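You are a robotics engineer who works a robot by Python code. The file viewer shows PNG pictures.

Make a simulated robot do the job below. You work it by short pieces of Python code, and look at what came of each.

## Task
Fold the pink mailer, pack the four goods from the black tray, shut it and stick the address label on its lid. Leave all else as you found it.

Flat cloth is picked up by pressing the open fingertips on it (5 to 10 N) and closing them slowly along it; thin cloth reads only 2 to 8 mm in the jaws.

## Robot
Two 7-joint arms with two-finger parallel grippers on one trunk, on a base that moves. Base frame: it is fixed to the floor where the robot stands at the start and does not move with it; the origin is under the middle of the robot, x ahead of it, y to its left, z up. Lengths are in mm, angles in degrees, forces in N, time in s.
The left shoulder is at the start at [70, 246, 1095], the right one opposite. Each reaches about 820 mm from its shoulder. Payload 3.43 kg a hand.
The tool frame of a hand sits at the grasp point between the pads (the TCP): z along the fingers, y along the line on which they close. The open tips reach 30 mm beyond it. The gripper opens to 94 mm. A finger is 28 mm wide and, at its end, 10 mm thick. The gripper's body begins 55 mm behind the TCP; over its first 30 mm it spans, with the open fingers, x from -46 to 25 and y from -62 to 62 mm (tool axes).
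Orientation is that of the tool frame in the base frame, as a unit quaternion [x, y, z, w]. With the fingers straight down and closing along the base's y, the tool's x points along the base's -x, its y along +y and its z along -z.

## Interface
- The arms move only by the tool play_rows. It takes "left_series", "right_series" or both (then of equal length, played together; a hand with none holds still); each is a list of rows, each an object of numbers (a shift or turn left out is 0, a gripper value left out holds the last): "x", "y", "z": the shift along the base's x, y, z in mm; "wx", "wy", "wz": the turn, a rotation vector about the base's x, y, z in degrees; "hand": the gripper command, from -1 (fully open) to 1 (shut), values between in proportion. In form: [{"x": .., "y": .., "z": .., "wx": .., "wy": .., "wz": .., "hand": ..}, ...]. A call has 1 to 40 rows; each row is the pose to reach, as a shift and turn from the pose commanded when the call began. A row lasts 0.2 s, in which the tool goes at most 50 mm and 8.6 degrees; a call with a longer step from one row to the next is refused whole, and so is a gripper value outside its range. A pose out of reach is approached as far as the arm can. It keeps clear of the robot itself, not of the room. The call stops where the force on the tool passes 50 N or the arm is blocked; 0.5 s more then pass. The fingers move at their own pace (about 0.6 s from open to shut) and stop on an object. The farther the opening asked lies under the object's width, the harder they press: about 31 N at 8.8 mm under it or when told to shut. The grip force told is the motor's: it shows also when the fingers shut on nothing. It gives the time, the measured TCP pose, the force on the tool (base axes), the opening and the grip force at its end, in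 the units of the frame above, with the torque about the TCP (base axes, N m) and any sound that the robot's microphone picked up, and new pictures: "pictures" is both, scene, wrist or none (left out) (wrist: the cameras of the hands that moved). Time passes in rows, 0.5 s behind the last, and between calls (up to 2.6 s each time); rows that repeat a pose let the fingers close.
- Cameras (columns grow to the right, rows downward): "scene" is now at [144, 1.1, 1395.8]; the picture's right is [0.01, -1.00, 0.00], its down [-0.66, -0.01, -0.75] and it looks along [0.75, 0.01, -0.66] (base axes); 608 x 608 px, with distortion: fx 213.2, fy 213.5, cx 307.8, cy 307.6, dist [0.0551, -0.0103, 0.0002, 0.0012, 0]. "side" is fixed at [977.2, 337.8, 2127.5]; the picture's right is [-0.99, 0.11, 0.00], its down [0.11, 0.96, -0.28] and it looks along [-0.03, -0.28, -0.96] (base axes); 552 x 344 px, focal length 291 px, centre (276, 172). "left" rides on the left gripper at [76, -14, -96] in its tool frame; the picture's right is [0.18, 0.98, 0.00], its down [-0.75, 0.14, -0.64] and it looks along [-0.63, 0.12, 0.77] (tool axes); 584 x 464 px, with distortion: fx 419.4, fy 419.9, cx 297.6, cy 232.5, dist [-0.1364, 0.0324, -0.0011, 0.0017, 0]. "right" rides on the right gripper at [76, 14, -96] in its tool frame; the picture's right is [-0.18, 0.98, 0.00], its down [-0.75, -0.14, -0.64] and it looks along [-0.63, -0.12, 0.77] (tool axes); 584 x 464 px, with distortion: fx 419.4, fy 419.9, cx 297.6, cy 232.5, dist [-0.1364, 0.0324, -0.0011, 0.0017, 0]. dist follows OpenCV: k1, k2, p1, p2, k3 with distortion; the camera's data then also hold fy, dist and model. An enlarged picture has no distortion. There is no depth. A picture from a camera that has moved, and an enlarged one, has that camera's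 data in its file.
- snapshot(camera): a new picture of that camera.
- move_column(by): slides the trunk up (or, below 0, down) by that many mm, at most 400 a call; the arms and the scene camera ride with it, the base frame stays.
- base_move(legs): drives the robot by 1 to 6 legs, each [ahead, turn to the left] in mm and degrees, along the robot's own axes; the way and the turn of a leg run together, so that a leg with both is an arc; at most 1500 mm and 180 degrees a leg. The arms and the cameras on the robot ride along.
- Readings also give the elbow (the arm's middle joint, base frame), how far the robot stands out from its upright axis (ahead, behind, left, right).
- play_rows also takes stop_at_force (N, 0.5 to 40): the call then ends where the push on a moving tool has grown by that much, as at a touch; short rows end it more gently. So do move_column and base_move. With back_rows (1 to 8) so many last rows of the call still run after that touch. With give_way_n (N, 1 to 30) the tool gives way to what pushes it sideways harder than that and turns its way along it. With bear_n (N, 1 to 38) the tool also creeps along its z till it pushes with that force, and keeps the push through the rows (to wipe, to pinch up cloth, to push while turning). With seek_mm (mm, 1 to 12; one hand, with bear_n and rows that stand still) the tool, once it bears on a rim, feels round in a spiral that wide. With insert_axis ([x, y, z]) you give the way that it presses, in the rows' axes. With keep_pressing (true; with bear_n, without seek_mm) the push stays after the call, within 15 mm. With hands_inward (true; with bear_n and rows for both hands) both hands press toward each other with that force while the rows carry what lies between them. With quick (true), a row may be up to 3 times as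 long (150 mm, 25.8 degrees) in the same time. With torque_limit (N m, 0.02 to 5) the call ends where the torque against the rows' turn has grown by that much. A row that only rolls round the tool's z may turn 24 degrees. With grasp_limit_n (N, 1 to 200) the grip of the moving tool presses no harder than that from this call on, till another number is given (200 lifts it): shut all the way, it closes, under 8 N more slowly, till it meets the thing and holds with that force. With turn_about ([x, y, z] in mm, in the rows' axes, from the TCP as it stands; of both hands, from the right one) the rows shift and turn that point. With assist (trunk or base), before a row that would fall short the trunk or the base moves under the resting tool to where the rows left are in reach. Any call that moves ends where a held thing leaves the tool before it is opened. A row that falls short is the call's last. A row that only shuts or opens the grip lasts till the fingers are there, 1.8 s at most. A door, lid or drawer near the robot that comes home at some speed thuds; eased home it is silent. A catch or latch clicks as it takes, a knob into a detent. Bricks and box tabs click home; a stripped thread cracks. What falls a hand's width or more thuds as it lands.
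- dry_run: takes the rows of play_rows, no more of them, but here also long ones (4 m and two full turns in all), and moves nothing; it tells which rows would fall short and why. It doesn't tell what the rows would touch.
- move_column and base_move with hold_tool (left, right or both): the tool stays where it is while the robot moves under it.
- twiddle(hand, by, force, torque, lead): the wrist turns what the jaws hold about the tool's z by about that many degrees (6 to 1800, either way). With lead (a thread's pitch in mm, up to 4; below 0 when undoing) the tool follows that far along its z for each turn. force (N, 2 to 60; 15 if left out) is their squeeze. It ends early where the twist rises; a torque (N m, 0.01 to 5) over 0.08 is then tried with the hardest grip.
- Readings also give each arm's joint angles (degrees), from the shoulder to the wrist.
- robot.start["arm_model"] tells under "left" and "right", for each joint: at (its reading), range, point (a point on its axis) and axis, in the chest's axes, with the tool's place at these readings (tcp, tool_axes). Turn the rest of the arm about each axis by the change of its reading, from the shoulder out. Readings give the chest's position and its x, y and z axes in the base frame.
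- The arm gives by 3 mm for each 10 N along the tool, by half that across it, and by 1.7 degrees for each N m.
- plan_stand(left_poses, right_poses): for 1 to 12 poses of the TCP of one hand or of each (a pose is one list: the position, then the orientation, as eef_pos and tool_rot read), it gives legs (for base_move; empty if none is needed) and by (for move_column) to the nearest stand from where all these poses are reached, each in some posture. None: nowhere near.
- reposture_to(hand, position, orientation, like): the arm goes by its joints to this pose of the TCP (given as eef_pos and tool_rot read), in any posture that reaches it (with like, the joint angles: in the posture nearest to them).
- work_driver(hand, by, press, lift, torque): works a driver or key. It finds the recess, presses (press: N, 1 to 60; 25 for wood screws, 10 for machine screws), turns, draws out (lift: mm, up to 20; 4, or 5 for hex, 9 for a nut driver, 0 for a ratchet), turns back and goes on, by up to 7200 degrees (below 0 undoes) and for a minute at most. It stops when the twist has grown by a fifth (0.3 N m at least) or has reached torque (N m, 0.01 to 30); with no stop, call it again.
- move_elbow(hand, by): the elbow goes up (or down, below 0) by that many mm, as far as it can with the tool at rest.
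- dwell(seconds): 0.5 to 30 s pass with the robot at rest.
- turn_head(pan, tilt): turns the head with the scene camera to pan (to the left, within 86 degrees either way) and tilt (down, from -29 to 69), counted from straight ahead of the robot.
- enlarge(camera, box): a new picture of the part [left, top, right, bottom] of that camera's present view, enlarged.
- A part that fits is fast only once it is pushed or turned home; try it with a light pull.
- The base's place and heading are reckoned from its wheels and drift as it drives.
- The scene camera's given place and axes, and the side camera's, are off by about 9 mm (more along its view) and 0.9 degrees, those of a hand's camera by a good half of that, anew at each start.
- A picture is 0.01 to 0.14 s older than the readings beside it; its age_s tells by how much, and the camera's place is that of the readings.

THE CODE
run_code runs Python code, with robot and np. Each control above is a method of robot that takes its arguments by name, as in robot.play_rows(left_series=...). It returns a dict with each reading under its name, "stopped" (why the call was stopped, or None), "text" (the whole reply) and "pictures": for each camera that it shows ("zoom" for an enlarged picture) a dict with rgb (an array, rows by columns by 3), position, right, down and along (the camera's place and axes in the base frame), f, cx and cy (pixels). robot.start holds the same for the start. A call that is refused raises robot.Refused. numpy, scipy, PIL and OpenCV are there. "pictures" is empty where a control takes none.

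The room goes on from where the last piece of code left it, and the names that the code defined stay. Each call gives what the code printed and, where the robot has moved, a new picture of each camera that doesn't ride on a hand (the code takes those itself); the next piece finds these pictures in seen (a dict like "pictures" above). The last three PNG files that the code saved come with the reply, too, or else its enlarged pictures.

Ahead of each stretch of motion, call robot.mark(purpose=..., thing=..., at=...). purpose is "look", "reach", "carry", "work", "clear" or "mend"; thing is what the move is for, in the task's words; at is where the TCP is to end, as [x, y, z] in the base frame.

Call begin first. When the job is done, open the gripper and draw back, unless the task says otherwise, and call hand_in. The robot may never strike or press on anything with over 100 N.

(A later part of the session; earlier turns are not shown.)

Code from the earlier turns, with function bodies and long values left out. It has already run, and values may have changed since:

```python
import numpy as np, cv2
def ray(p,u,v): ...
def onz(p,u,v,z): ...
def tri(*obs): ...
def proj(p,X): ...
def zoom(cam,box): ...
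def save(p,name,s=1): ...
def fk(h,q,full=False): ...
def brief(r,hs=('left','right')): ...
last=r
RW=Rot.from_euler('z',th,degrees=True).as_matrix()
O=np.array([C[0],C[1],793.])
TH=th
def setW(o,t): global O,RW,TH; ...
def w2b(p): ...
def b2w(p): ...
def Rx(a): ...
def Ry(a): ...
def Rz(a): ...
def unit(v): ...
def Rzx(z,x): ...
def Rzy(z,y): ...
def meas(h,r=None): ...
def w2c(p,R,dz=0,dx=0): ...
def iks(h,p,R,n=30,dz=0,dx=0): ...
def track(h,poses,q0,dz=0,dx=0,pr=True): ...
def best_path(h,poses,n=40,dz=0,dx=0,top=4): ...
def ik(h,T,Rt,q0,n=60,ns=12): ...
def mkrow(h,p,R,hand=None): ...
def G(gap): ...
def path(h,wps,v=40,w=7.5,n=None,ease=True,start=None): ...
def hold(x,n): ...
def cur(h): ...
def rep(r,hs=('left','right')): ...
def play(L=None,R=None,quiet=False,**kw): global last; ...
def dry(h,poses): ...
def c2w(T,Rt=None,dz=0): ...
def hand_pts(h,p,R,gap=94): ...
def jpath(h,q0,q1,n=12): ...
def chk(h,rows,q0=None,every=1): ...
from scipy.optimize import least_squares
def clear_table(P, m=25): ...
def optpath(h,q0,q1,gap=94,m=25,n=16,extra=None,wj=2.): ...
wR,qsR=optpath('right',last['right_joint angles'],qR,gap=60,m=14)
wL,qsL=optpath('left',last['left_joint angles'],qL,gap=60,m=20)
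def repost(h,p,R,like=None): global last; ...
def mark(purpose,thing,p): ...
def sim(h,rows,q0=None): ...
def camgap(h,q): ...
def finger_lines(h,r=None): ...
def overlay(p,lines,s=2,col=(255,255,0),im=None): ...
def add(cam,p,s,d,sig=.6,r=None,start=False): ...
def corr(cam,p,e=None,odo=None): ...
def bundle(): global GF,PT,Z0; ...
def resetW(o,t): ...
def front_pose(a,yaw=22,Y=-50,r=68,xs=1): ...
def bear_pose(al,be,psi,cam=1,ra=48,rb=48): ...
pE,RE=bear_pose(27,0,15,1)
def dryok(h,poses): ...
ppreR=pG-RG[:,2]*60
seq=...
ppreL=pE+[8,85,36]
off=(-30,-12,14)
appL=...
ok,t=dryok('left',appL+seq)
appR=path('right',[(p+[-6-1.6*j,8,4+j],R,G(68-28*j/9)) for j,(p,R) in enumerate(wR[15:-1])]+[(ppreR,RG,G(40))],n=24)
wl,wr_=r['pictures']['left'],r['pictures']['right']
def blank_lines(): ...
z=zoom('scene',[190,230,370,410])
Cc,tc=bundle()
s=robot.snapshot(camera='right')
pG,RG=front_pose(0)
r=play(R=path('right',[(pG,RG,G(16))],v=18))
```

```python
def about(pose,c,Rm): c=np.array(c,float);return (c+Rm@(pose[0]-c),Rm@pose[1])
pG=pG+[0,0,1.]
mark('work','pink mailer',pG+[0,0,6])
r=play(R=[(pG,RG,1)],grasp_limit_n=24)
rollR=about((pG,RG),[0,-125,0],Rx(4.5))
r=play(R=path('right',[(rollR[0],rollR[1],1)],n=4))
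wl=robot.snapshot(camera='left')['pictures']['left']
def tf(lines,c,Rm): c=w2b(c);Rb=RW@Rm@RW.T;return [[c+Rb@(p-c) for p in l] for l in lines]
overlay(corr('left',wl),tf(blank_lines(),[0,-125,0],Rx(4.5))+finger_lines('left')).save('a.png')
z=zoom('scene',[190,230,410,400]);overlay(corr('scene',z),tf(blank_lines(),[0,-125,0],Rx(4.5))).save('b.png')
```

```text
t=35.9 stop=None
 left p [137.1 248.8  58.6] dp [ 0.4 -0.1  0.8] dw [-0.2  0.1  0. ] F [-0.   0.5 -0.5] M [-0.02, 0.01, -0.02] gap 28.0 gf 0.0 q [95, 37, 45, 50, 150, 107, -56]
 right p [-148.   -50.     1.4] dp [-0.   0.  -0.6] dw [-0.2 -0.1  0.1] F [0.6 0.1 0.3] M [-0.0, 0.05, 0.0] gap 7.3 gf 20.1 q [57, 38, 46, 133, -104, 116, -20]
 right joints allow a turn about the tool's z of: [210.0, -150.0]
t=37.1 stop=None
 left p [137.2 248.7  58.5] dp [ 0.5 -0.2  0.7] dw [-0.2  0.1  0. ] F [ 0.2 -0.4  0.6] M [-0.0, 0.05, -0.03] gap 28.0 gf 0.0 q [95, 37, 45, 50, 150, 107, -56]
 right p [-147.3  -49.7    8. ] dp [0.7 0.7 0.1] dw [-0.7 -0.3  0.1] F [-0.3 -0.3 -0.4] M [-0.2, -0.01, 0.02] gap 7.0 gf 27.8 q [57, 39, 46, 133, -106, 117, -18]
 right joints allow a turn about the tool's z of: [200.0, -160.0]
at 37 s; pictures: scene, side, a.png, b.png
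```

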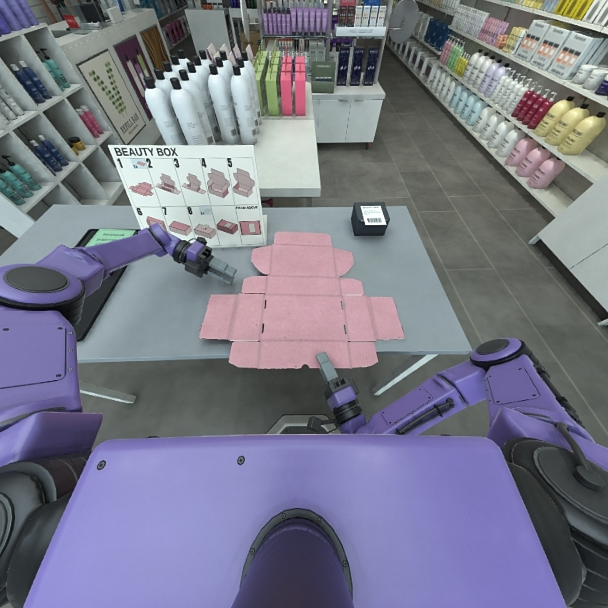

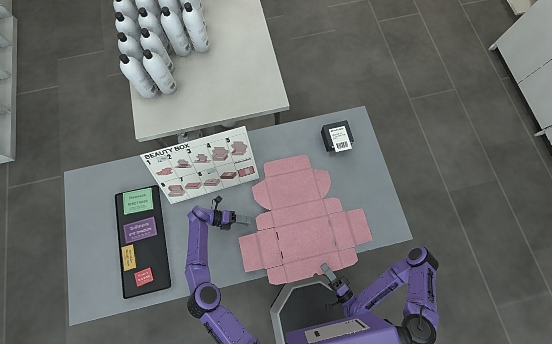

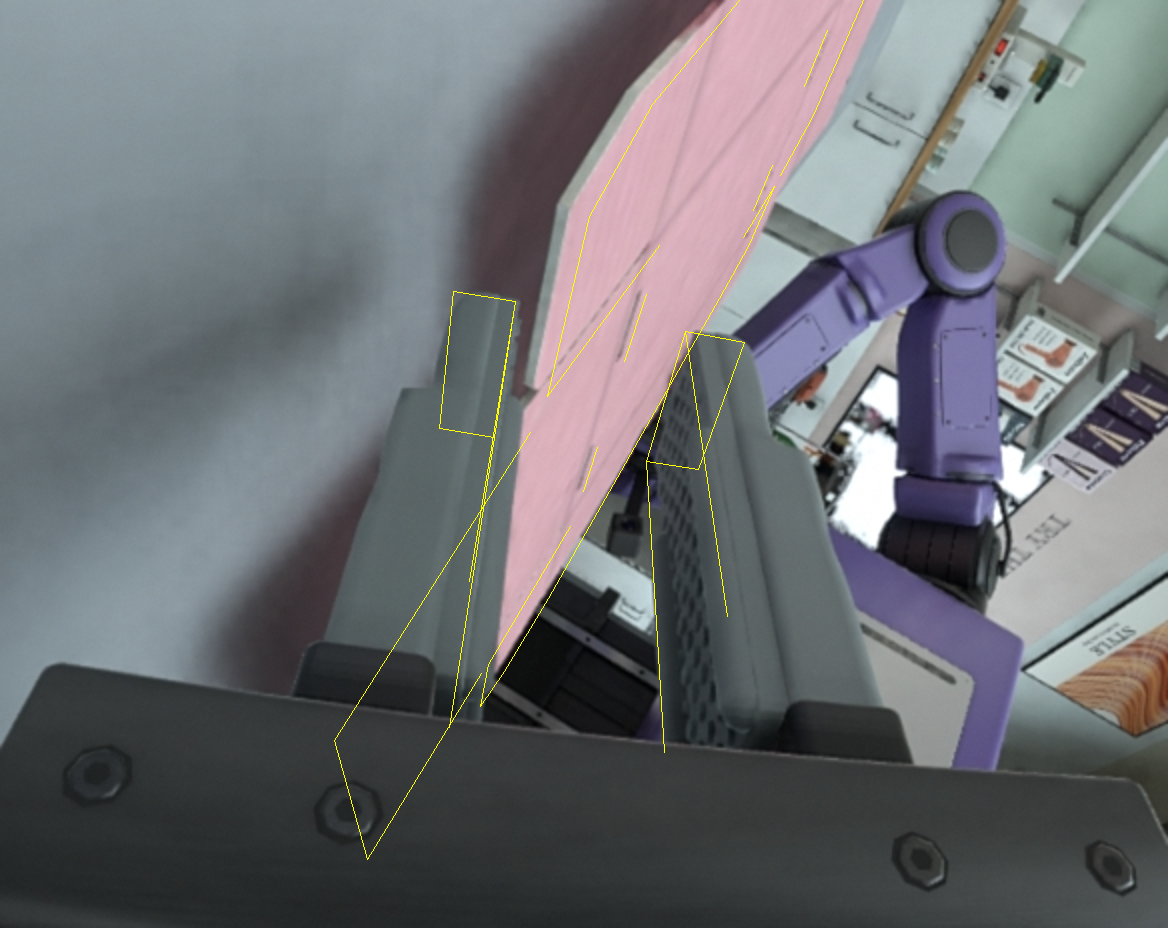

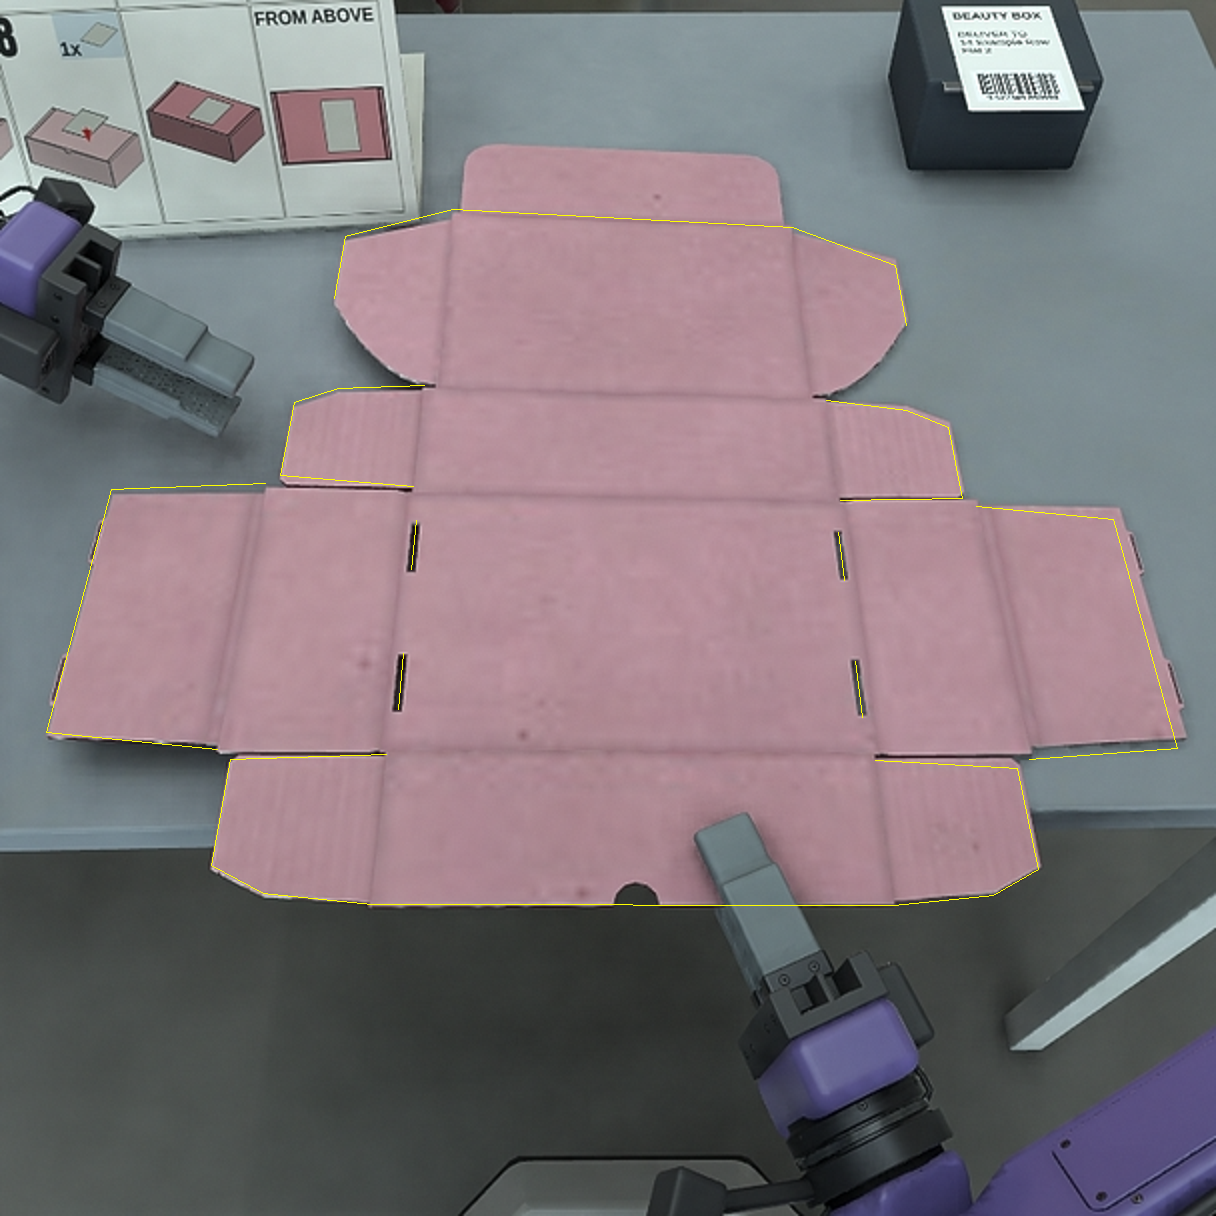

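```python
def bearR(al,be,psi,roll=0,ra=48,rb=48):
    p,R=bear_pose(al,be,psi,1,ra,rb);return about((p,R),[0,-125,0],Rx(roll))
pE,RE=bearR(21.5,0,15,3.7);print(pE)
rows=path('left',[(pE+[6,55,1],RE,G(28)),(pE,RE,G(26))],v=22)
print(np.round([clear_table(hand_pts('left',x[0],x[1],47*(1-x[2]))).min() for x in rows]),dryok('left',rows))
mark('reach','pink mailer: left back ear',pE)
r=play(L=rows,pictures='wrist');wl=r['pictures']['left'];save(wl,'a.png',1.5)
```

```text
[128.  164.9  37.4]
[15.  4.  3.  2.  3.  3.] (True, 'every row is in reach')
t=38.8 stop=None
 left p [127.  162.9  35.6] dp [-1.  -1.9 -1.8] dw [-0.1  0.  -0.1] F [-0.5 -0.2 -0.2] M [-0.0, -0.01, -0.01] gap 27.0 gf 0.2 q [87, 37, 63, 59, 146, 91, -43]
 right p [-147.1  -49.4    8.1] dp [0.9 1.  0.2] dw [-0.2 -0.  -0.3] F [ 0.7 -0.7  0.6] M [-0.14, -0.02, -0.13] gap 7.0 gf 26.9 q [57, 38, 46, 133, -107, 118, -18]
 left joints allow a turn about the tool's z of: [140.0, -220.0]
at 39 s; pictures: scene, side, a.png
```

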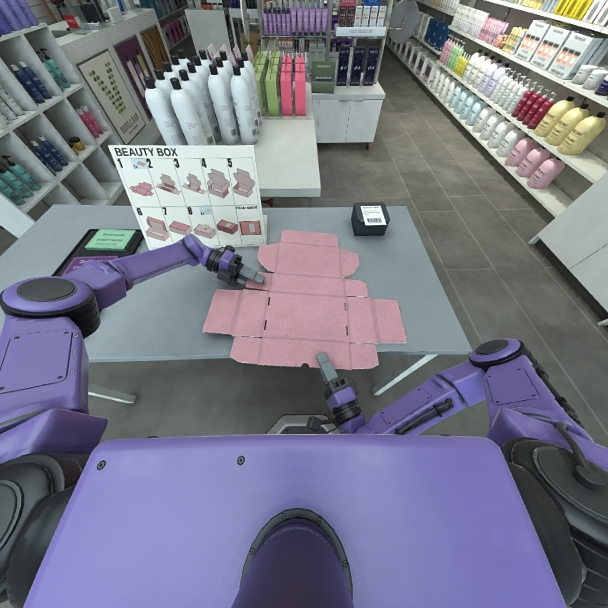

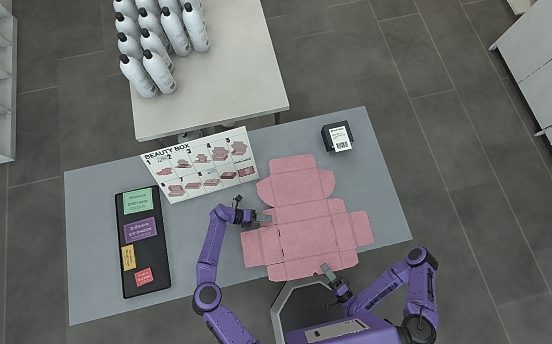

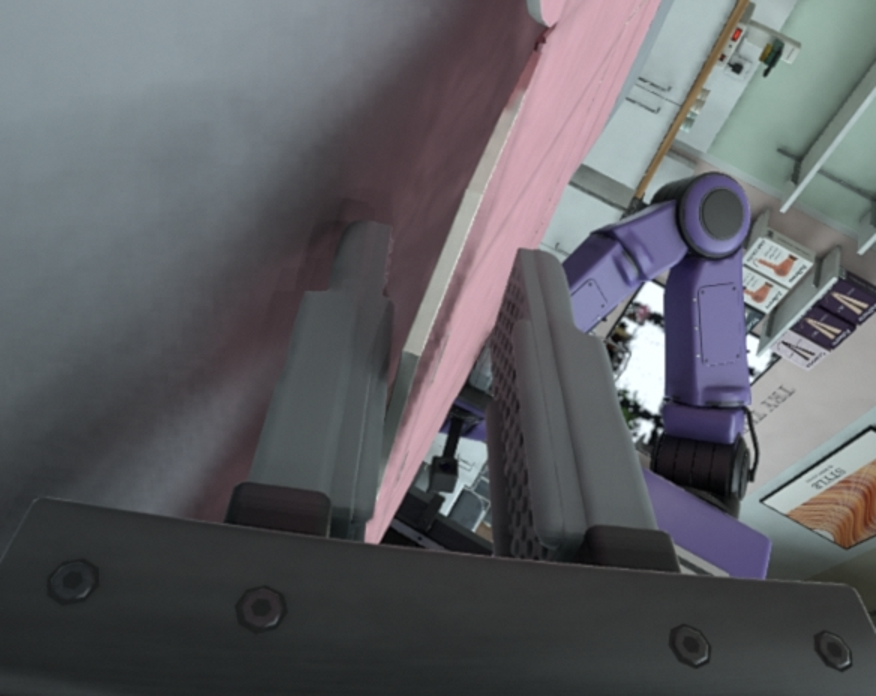

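```python
z=zoom('scene',[195,225,410,380]);overlay(corr('scene',z),tf(blank_lines(),[0,-125,0],Rx(3.7))).save('a.png')
z1=zoom('scene',[225,245,305,325]);save(z1,'b.png',2)
```

```text
at 39 s; pictures: a.png, b.png
```

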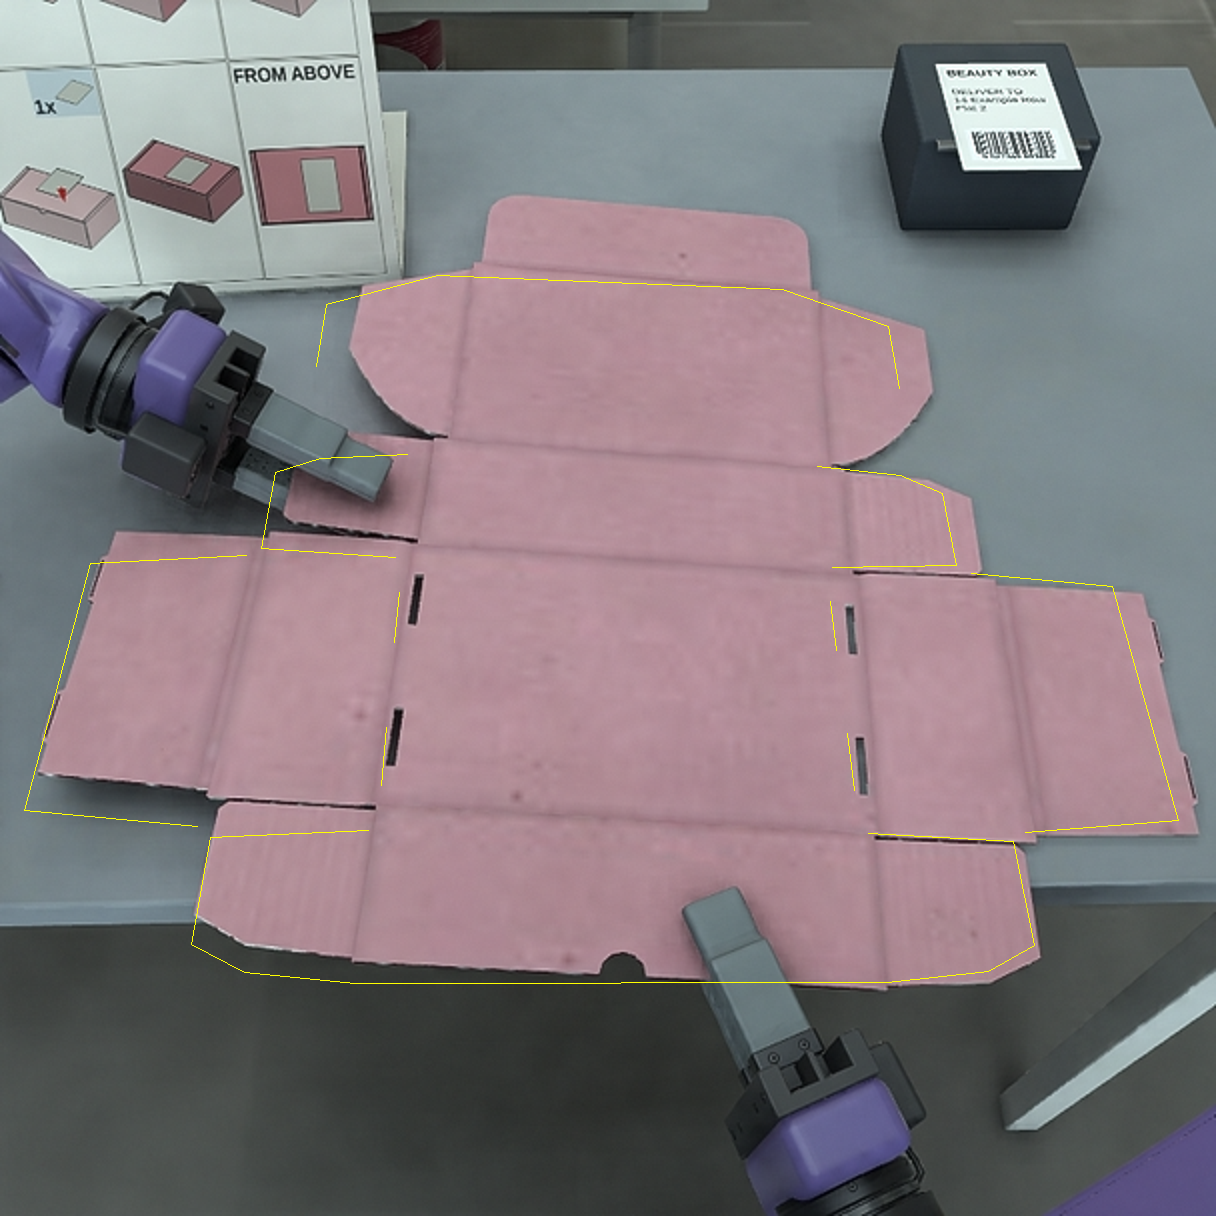

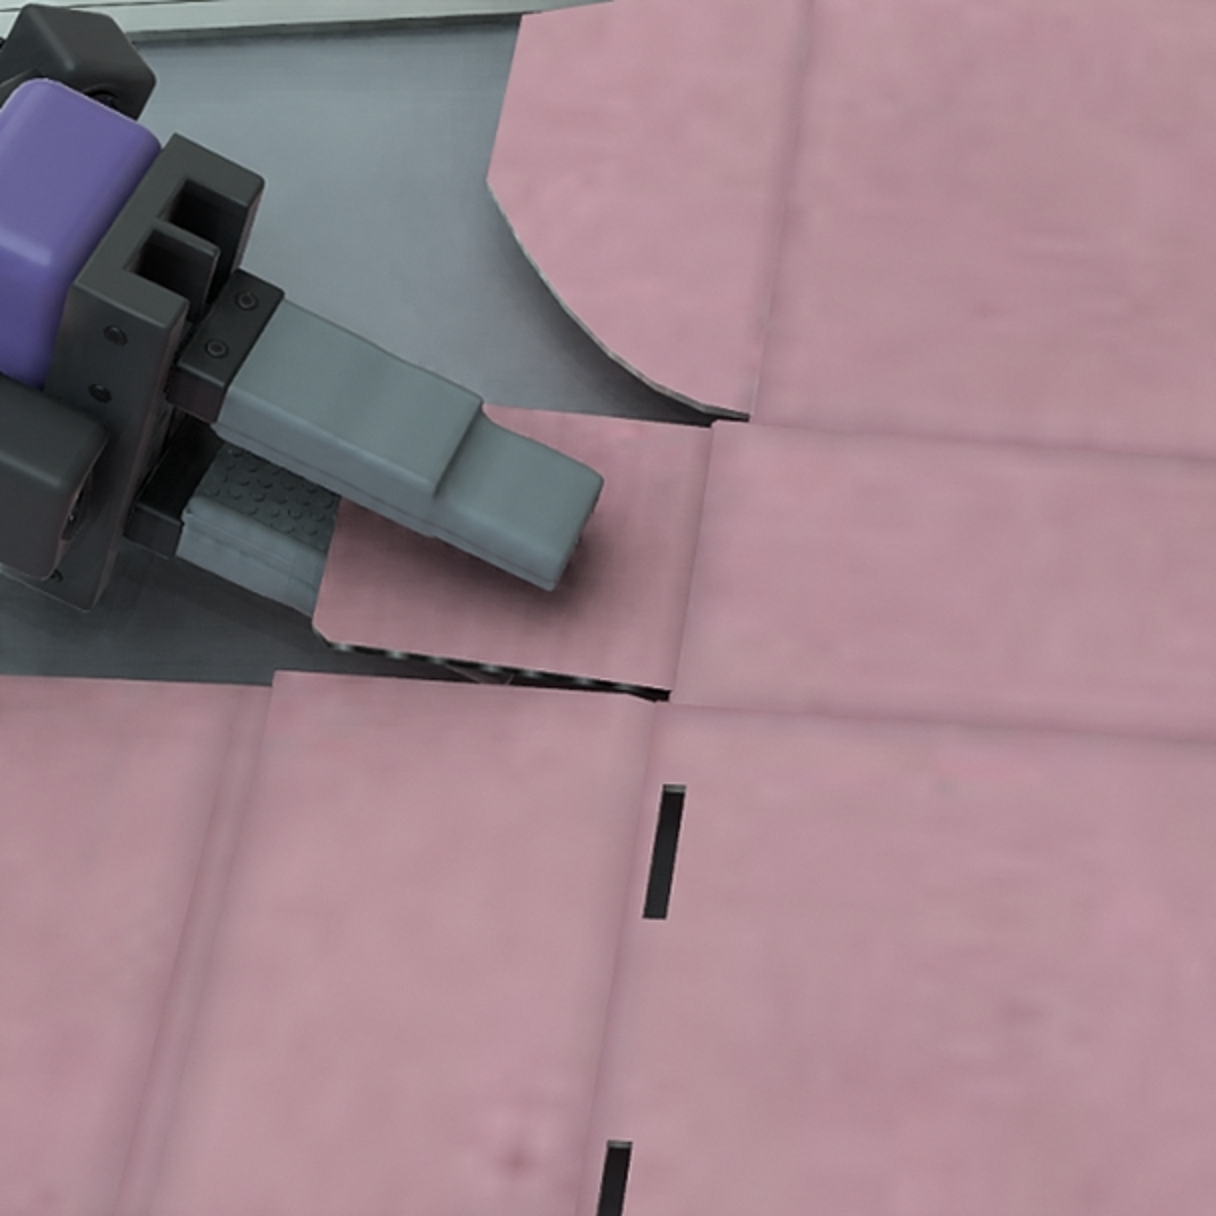

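```python
MOD={'slLB_b':(57.8,118.6),'slLB_f':(25.5,118.6),'slLF_b':(-25.5,118.6),'slLF_f':(-57.8,118.6),'slRB_b':(57.8,-118.6),'slRB_f':(25.5,-118.6),'slRF_b':(-25.5,-118.6),'slRF_f':(-57.8,-118.6),
'fL':(-156,122),'fR':(-156,-122),'notch':(-145.8,0),'bwL':(155.6,122),'bwR':(155.6,-122),'lL':(310.4,114.5),'lR':(310.4,-114.5),'bBLe':(81,122.4),'bBRe':(81,-122.4),'bFLe':(-81.7,122.4),'bFRe':(-81.7,-122.4),
'sLB':(72.8,285),'sLF':(-72.8,285),'sRB':(72.8,-285),'sRF':(-72.8,-285),'oLB':(80,203),'oLF':(-80,203),'oRB':(80,-203),'oRF':(-80,-203)}
def fitpose(views,free_roll=None):
    def T(x,P):
        if free_roll: P=np.array([about((p,np.eye(3)),[0,-125*free_roll,0],Rx(x[3]))[0] for p in P])
        return P@Rz(x[2]).T+[x[0],x[1],0]
    def f(x):
        out=[]
        for cam,p,s,d in views:
            P=np.array([np.r_[MOD[k],2.3] if len(MOD[k])==2 else MOD[k] for k in d]);uv=(np.array(list(d.values()))+.5)/s-.5
            out.append((proj(corr(cam,p),[w2b(q) for q in T(x,P)])-uv).ravel())
        return np.r_[np.concatenate(out),x[3]*1e-3]
    s=least_squares(f,np.zeros(4));print('x,y,yaw,roll',np.round(s.x,2),'res',np.round(s.fun[:-1],1));return s.x
x=fitpose([('scene',z,2,{'slLB_b':(419,575),'slLB_f':(413,624),'slLF_b':(398,709),'slLF_f':(392,765),'slRB_b':(850,606),'slRB_f':(853,654),'slRF_b':(860,738),'slRF_f':(864,795),'fL':(353,961),'fR':(887,989),'notch':(623,952),'lL':(475,262),'lR':(818,290),'bwR':(848,470),'bwL':(433,438)})],1)
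```

```text
x,y,yaw,roll [ 3.1 -7.6 -3.1  4.3] res [ 0.7 -0.2 -0.1  0.   1.  -0.6 -0.4 -0.  -0.5 -0.2 -0.1  0.5 -0.3  0.1 -0.1 -0.1  0.4 -0.5 -0.4 -0.1  0.6  0.3 -0.3  0.1  0.2  1.1 -2.   0.5  1.1  0.4]
at 39 s; pictures: none, as the robot has not moved
```

```python
PTW={k:b2w(v) for k,v in PT.items()}
def blank_lines():
    g=lambda *ks:[w2b(PTW[k]) for k in ks]
    return [g('fL','fR'),g('fL','eFL2','eFL1','eFL3','bFLe'),g('fR','eFR2','eFR1','eFR3','bFRe'),g('oLF','sLF','sLB','oLB'),g('oRF','sRF','sRB','oRB'),g('bBLe','eBL3','eBL1','eBL2','bwL'),g('bBRe','eBR3','eBR1','eBR2','bwR'),g('wL2','wL1','lL','lR','wR1','wR2'),g('slLB_b','slLB_f'),g('slLF_b','slLF_f'),g('slRB_b','slRB_f'),g('slRF_b','slRF_f')]
O_0,TH_0=O.copy(),TH
def shiftW(x): resetW(w2b([x[0],x[1],0]),TH+x[2])
shiftW(x)
print(about(meas('left'),[0,-125,0],Rx(-4.3)))
RA,RB=55,42
pE,RE=bearR(21,0,16,4.3,RA,RB);print(pE,meas('left')[0])
mark('reach','pink mailer: left back ear',pE)
r=play(L=path('left',[(pE,RE,G(16))],n=2)+[(pE,RE,1)],grasp_limit_n=200,pictures='wrist')
save(r['pictures']['left'],'a.png',1.5)
z=zoom('scene',[195,225,410,380]);overlay(corr('scene',z),tf(blank_lines(),[0,-125,0],Rx(4.3))).save('b.png')
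```

```text
(array([114.5, 178.8,  12.9]), array([[ 1. ,  0. , -0.2],
       [-0.2, -0.4, -0.9],
       [-0.1,  0.9, -0.3]]))
[122. 171.  43.] [114.5 177.   35.6]
t=40.0 stop=None
 left p [121.1 169.6  42.4] dp [-0.9 -1.4 -0.6] dw [-0.2  0.   0.1] F [-1.4  0.2 -0.3] M [-0.08, 0.01, 0.0] gap 6.4 gf 31.1 q [87, 32, 62, 52, 144, 99, -46]
 right p [-147.3  -50.1    8. ] dp [1.2 0.8 0.1] dw [-0.2 -0.1 -0.3] F [2.1 0.7 0.9] M [-0.07, -0.01, -0.14] gap 7.0 gf 27.1 q [57, 38, 46, 133, -106, 118, -18]
 left joints allow a turn about the tool's z of: [130.0, -220.0]
at 40 s; pictures: scene, side, a.png, b.png
```

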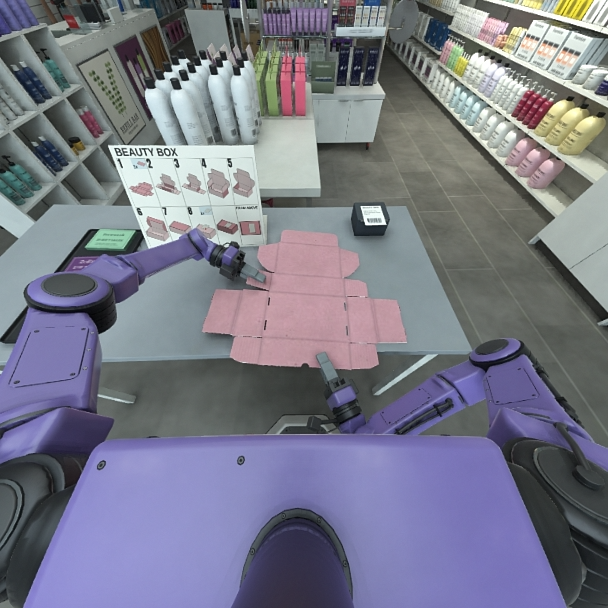

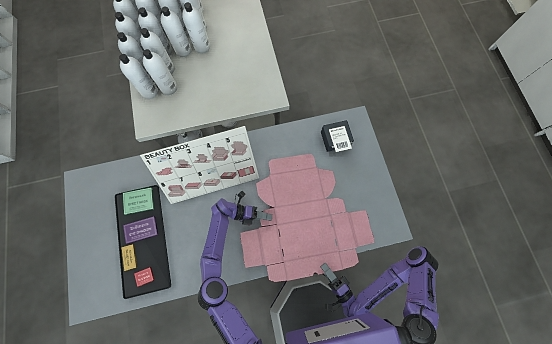

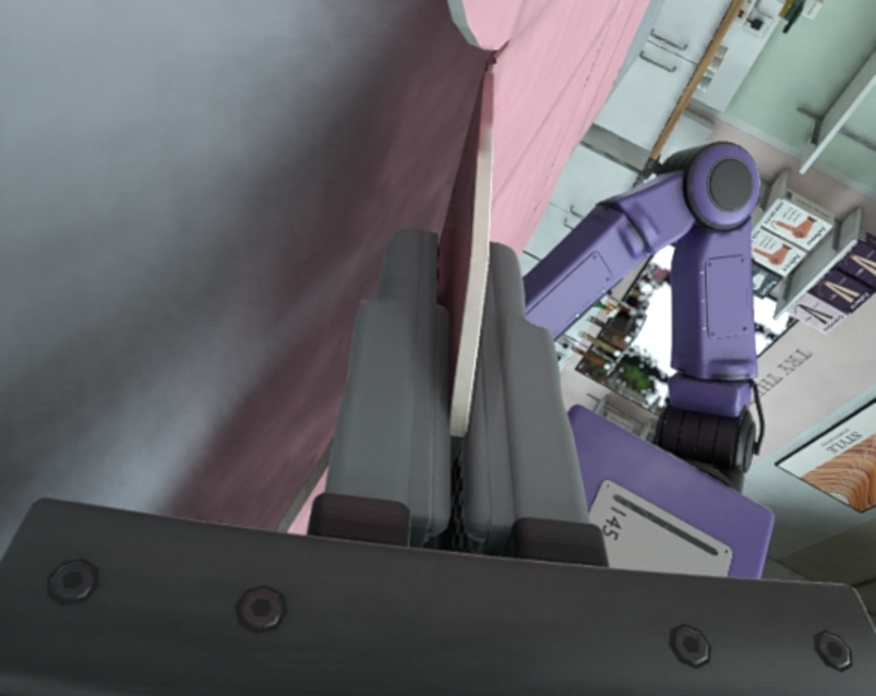

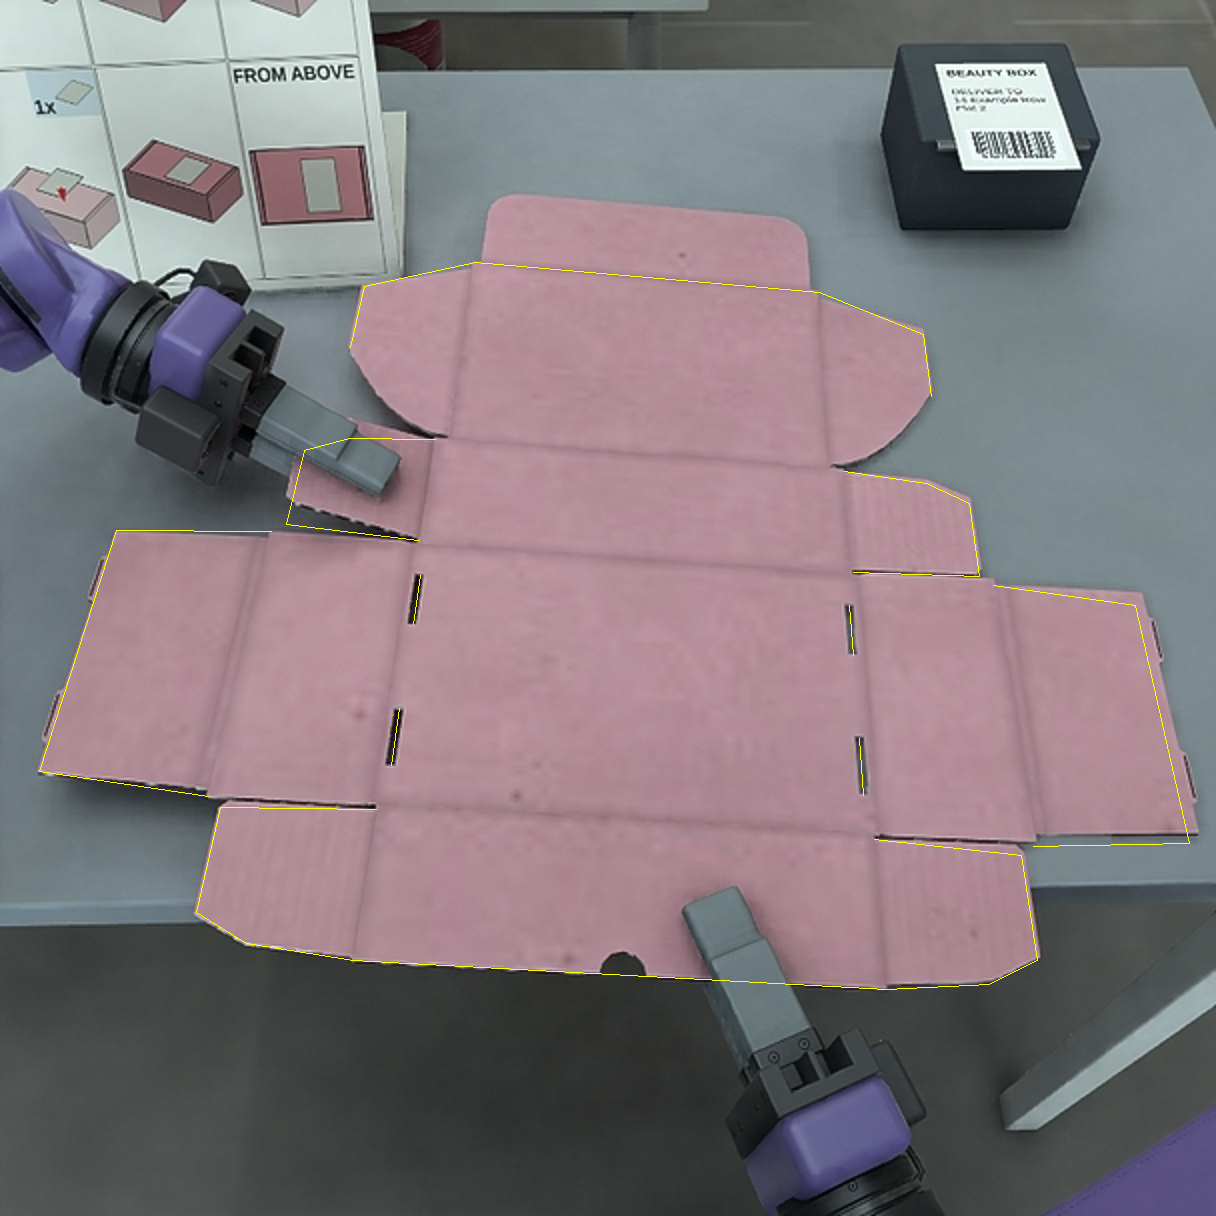

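```python
def wallpose(be):
    roll=np.interp(be,[0,8,40],[4.3,4.3,0]);al=np.interp(be,[0,35,60,90,120],[21,24,18,5,-8])
    return bearR(al,be,16,roll,RA,RB),roll
R_rolled=cur('right')
def rightpose(roll): return about(R_rolled[:2],[0,-125,0],Rx(roll-4.3))
for be in range(0,131,10):
    (p,R),roll=wallpose(be);hp=hand_pts('left',p,R,6);fl=np.where(hp[:,0]<80,(hp[:,1]+125)*np.sin(np.radians(roll))+2,0)
    print(be,np.round(p),round((hp[:,2]-fl).min()),end=' | ')
bes=[2,6,12,18,24,30,36,42,48,54,58,60]
Ls=[wallpose(b)[0]+(1,) for b in bes];Rs=[rightpose(wallpose(b)[1])+(1,) for b in bes]
print(dryok('left',Ls+[wallpose(b)[0] for b in range(70,131,10)]))
```

```text
0 [122. 171.  43.] 17 | 10 [118. 170.  49.] 23 | 20 [112. 171.  49.] 21 | 30 [105. 171.  48.] 18 | 40 [ 98. 173.  44.] 14 | 50 [ 92. 174.  45.] 15 | 60 [ 86. 174.  46.] 17 | 70 [ 82. 175.  45.] 15 | 80 [ 79. 176.  44.] 14 | 90 [ 75. 177.  43.] 12 | 100 [ 72. 177.  42.] 8 | 110 [ 69. 177.  42.] 8 | 120 [ 66. 176.  41.] 10 | 130 [ 59. 176.  38.] 3 | (True, 'every row is in reach')
at 40 s; pictures: scene, side
```

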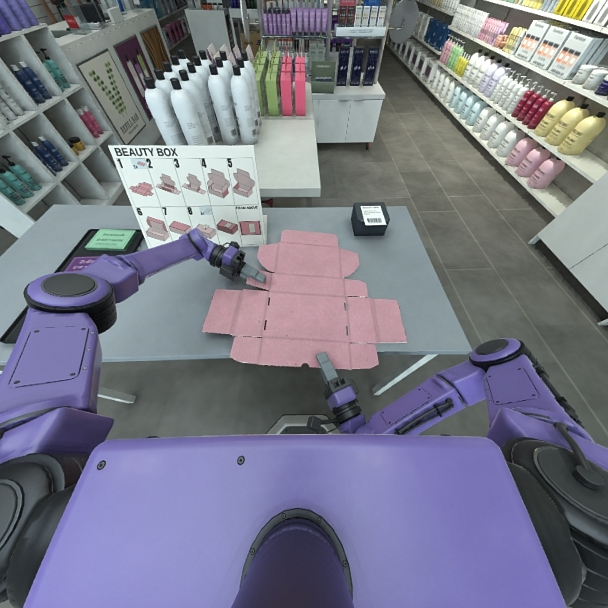

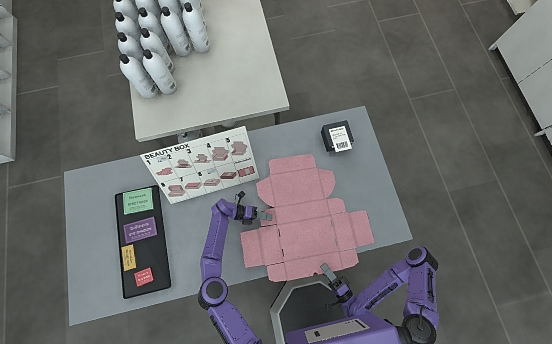

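```python
mark('work','pink mailer: back wall',wallpose(60)[0][0])
r=play(L=Ls+[Ls[-1]],R=Rs,pictures='wrist')
save(r['pictures']['left'],'a.png',1.5)
z=zoom('scene',[195,195,410,380]);overlay(corr('scene',z),blank_lines()).save('b.png')
```

```text
t=43.0 stop=None
 left p [ 87.  172.2  44.4] dp [ 0.7 -2.1 -1.5] dw [-0.3  0.7  0.1] F [-0.9 -0.7  0.9] M [-0.03, 0.33, -0.06] gap 6.4 gf 31.2 q [80, 58, 78, 89, 148, 56, -82]
 right p [-147.9  -48.6    1.1] dp [ 0.6  1.9 -1.2] dw [ 0.  -0.   0.2] F [-0.2  0.4 -1.4] M [-0.09, 0.08, 0.12] gap 7.0 gf 26.3 q [58, 38, 46, 134, -104, 116, -20]
 left joints allow a turn about the tool's z of: [100.0, -260.0]
 right joints allow a turn about the tool's z of: [210.0, -150.0]
at 43 s; pictures: scene, side, a.png, b.png
```

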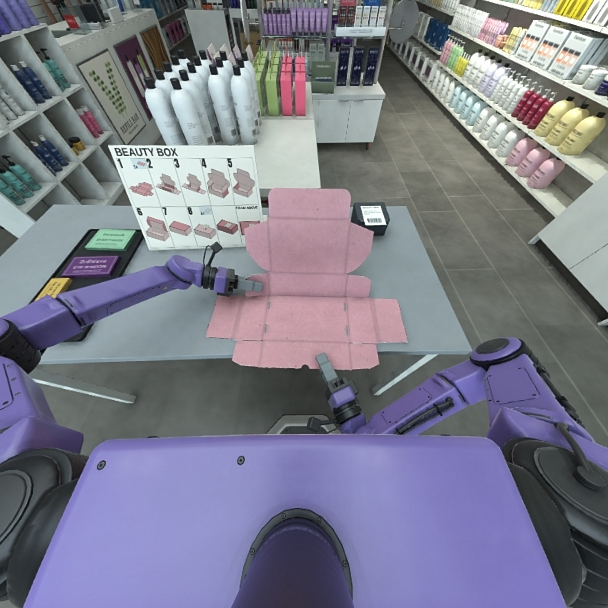

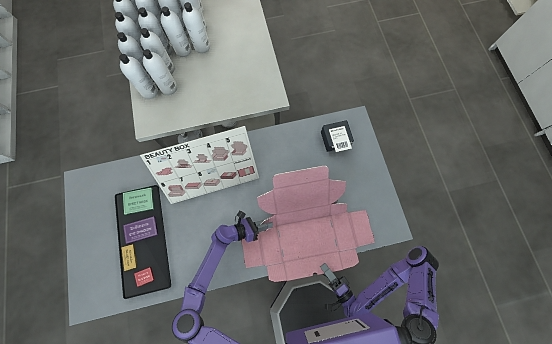

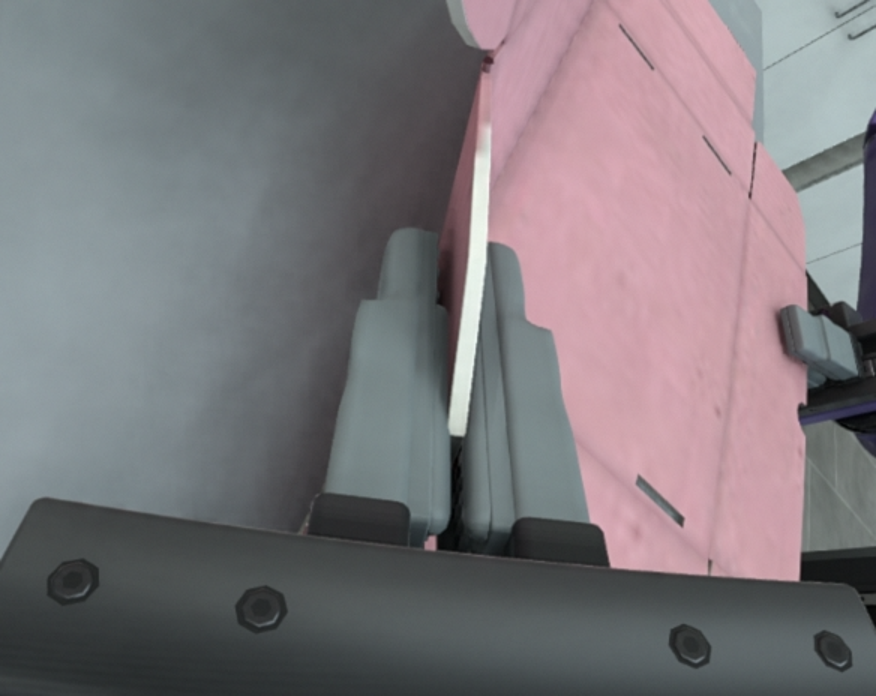

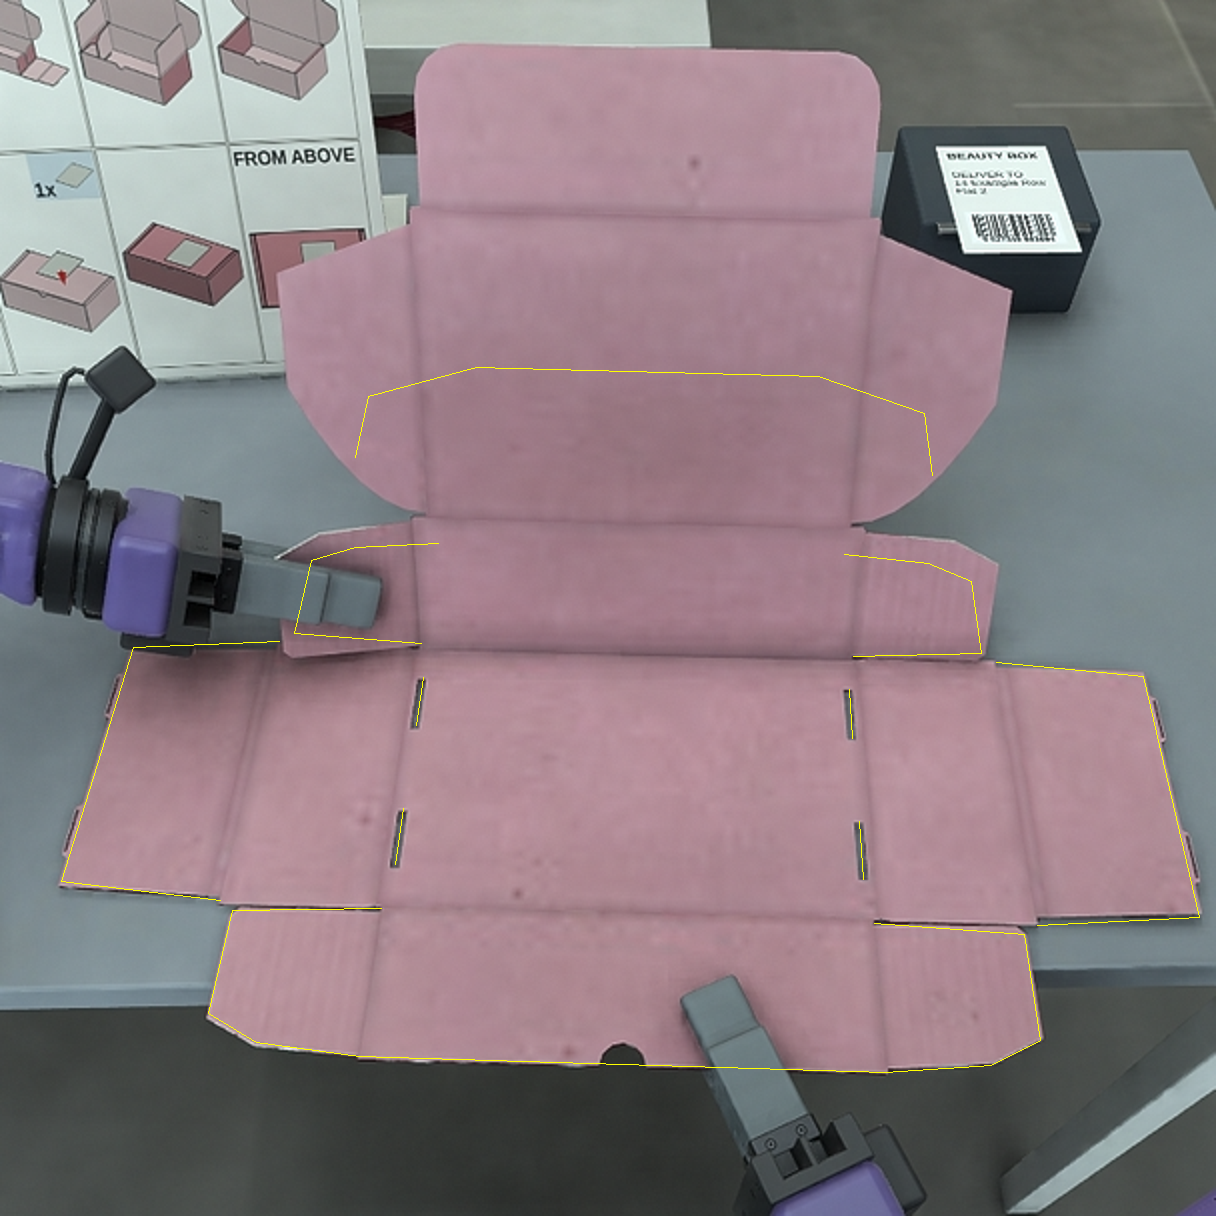

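```python
def wallpose(be,al=None):
    al=np.interp(be,[0,35,60,90,120,130],[21,24,18,5,-9,-14]) if al is None else al
    p,R=bearR(al,be,16,0,RA,RB);return (p+[0,0,1.],R,1)
def crease_M(h,c,r=None):
    r=r or last;p,_=meas(h,r);F=RW.T@np.array(r[h+'_force']);M=RW.T@np.array(r[h+'_moment'])
    return np.round(M+np.cross((p-np.array(c))/1000,F),3).tolist()
mark('work','pink mailer: back wall',wallpose(120)[0])
r=play(L=[wallpose(b) for b in[63,69,76,83,90,97,104,111,117,120,120,120]])
print(crease_M('left',[80,122,1]))
z=zoom('scene',[195,195,410,380]);save(z,'a.png',1.3)
r=play(L=[wallpose(b,a) for b,a in[(117,-8),(111,-5),(104,-2),(98,2),(95,4),(95,4),(95,4)]])
print(crease_M('left',[80,122,1]))
```

```text
t=45.6 stop=None
 left p [ 65.9 175.6  42. ] dp [-0.5 -0.7 -0.7] dw [-0.2  0.7 -0.5] F [-1.5 -0.6  1. ] M [-0.28, 0.28, -0.17] gap 6.4 gf 30.9 q [68, 58, 91, 86, 140, 68, -150]
 right p [-147.9  -50.5    2.2] dp [ 0.7 -0.  -0.1] dw [ 0.1 -0.   0.1] F [ 1.3  1.2 -1.3] M [-0.04, 0.04, 0.12] gap 7.0 gf 27.1 q [58, 38, 46, 133, -104, 116, -20]
 left joints allow a turn about the tool's z of: [20.0, -330.0]
[-0.199, 0.231, -0.084]
t=47.0 stop=None
 left p [ 72.9 175.1  42.6] dp [ 0.4 -1.8 -0.9] dw [-0.4  0.2 -0.4] F [-1.6 -2.5 -0.2] M [-0.12, 0.18, -0.13] gap 6.4 gf 30.9 q [68, 59, 89, 87, 148, 63, -126]
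 right p [-147.8  -50.4    2.3] dp [0.8 0.1 0. ] dw [ 0.  -0.   0.2] F [ 1.8  1.7 -1.2] M [-0.1, 0.03, 0.1] gap 7.0 gf 27.1 q [58, 38, 46, 133, -104, 116, -20]
 left joints allow a turn about the tool's z of: [50.0, -300.0]
[-0.032, 0.113, -0.026]
at 47 s; pictures: scene, side, a.png
```

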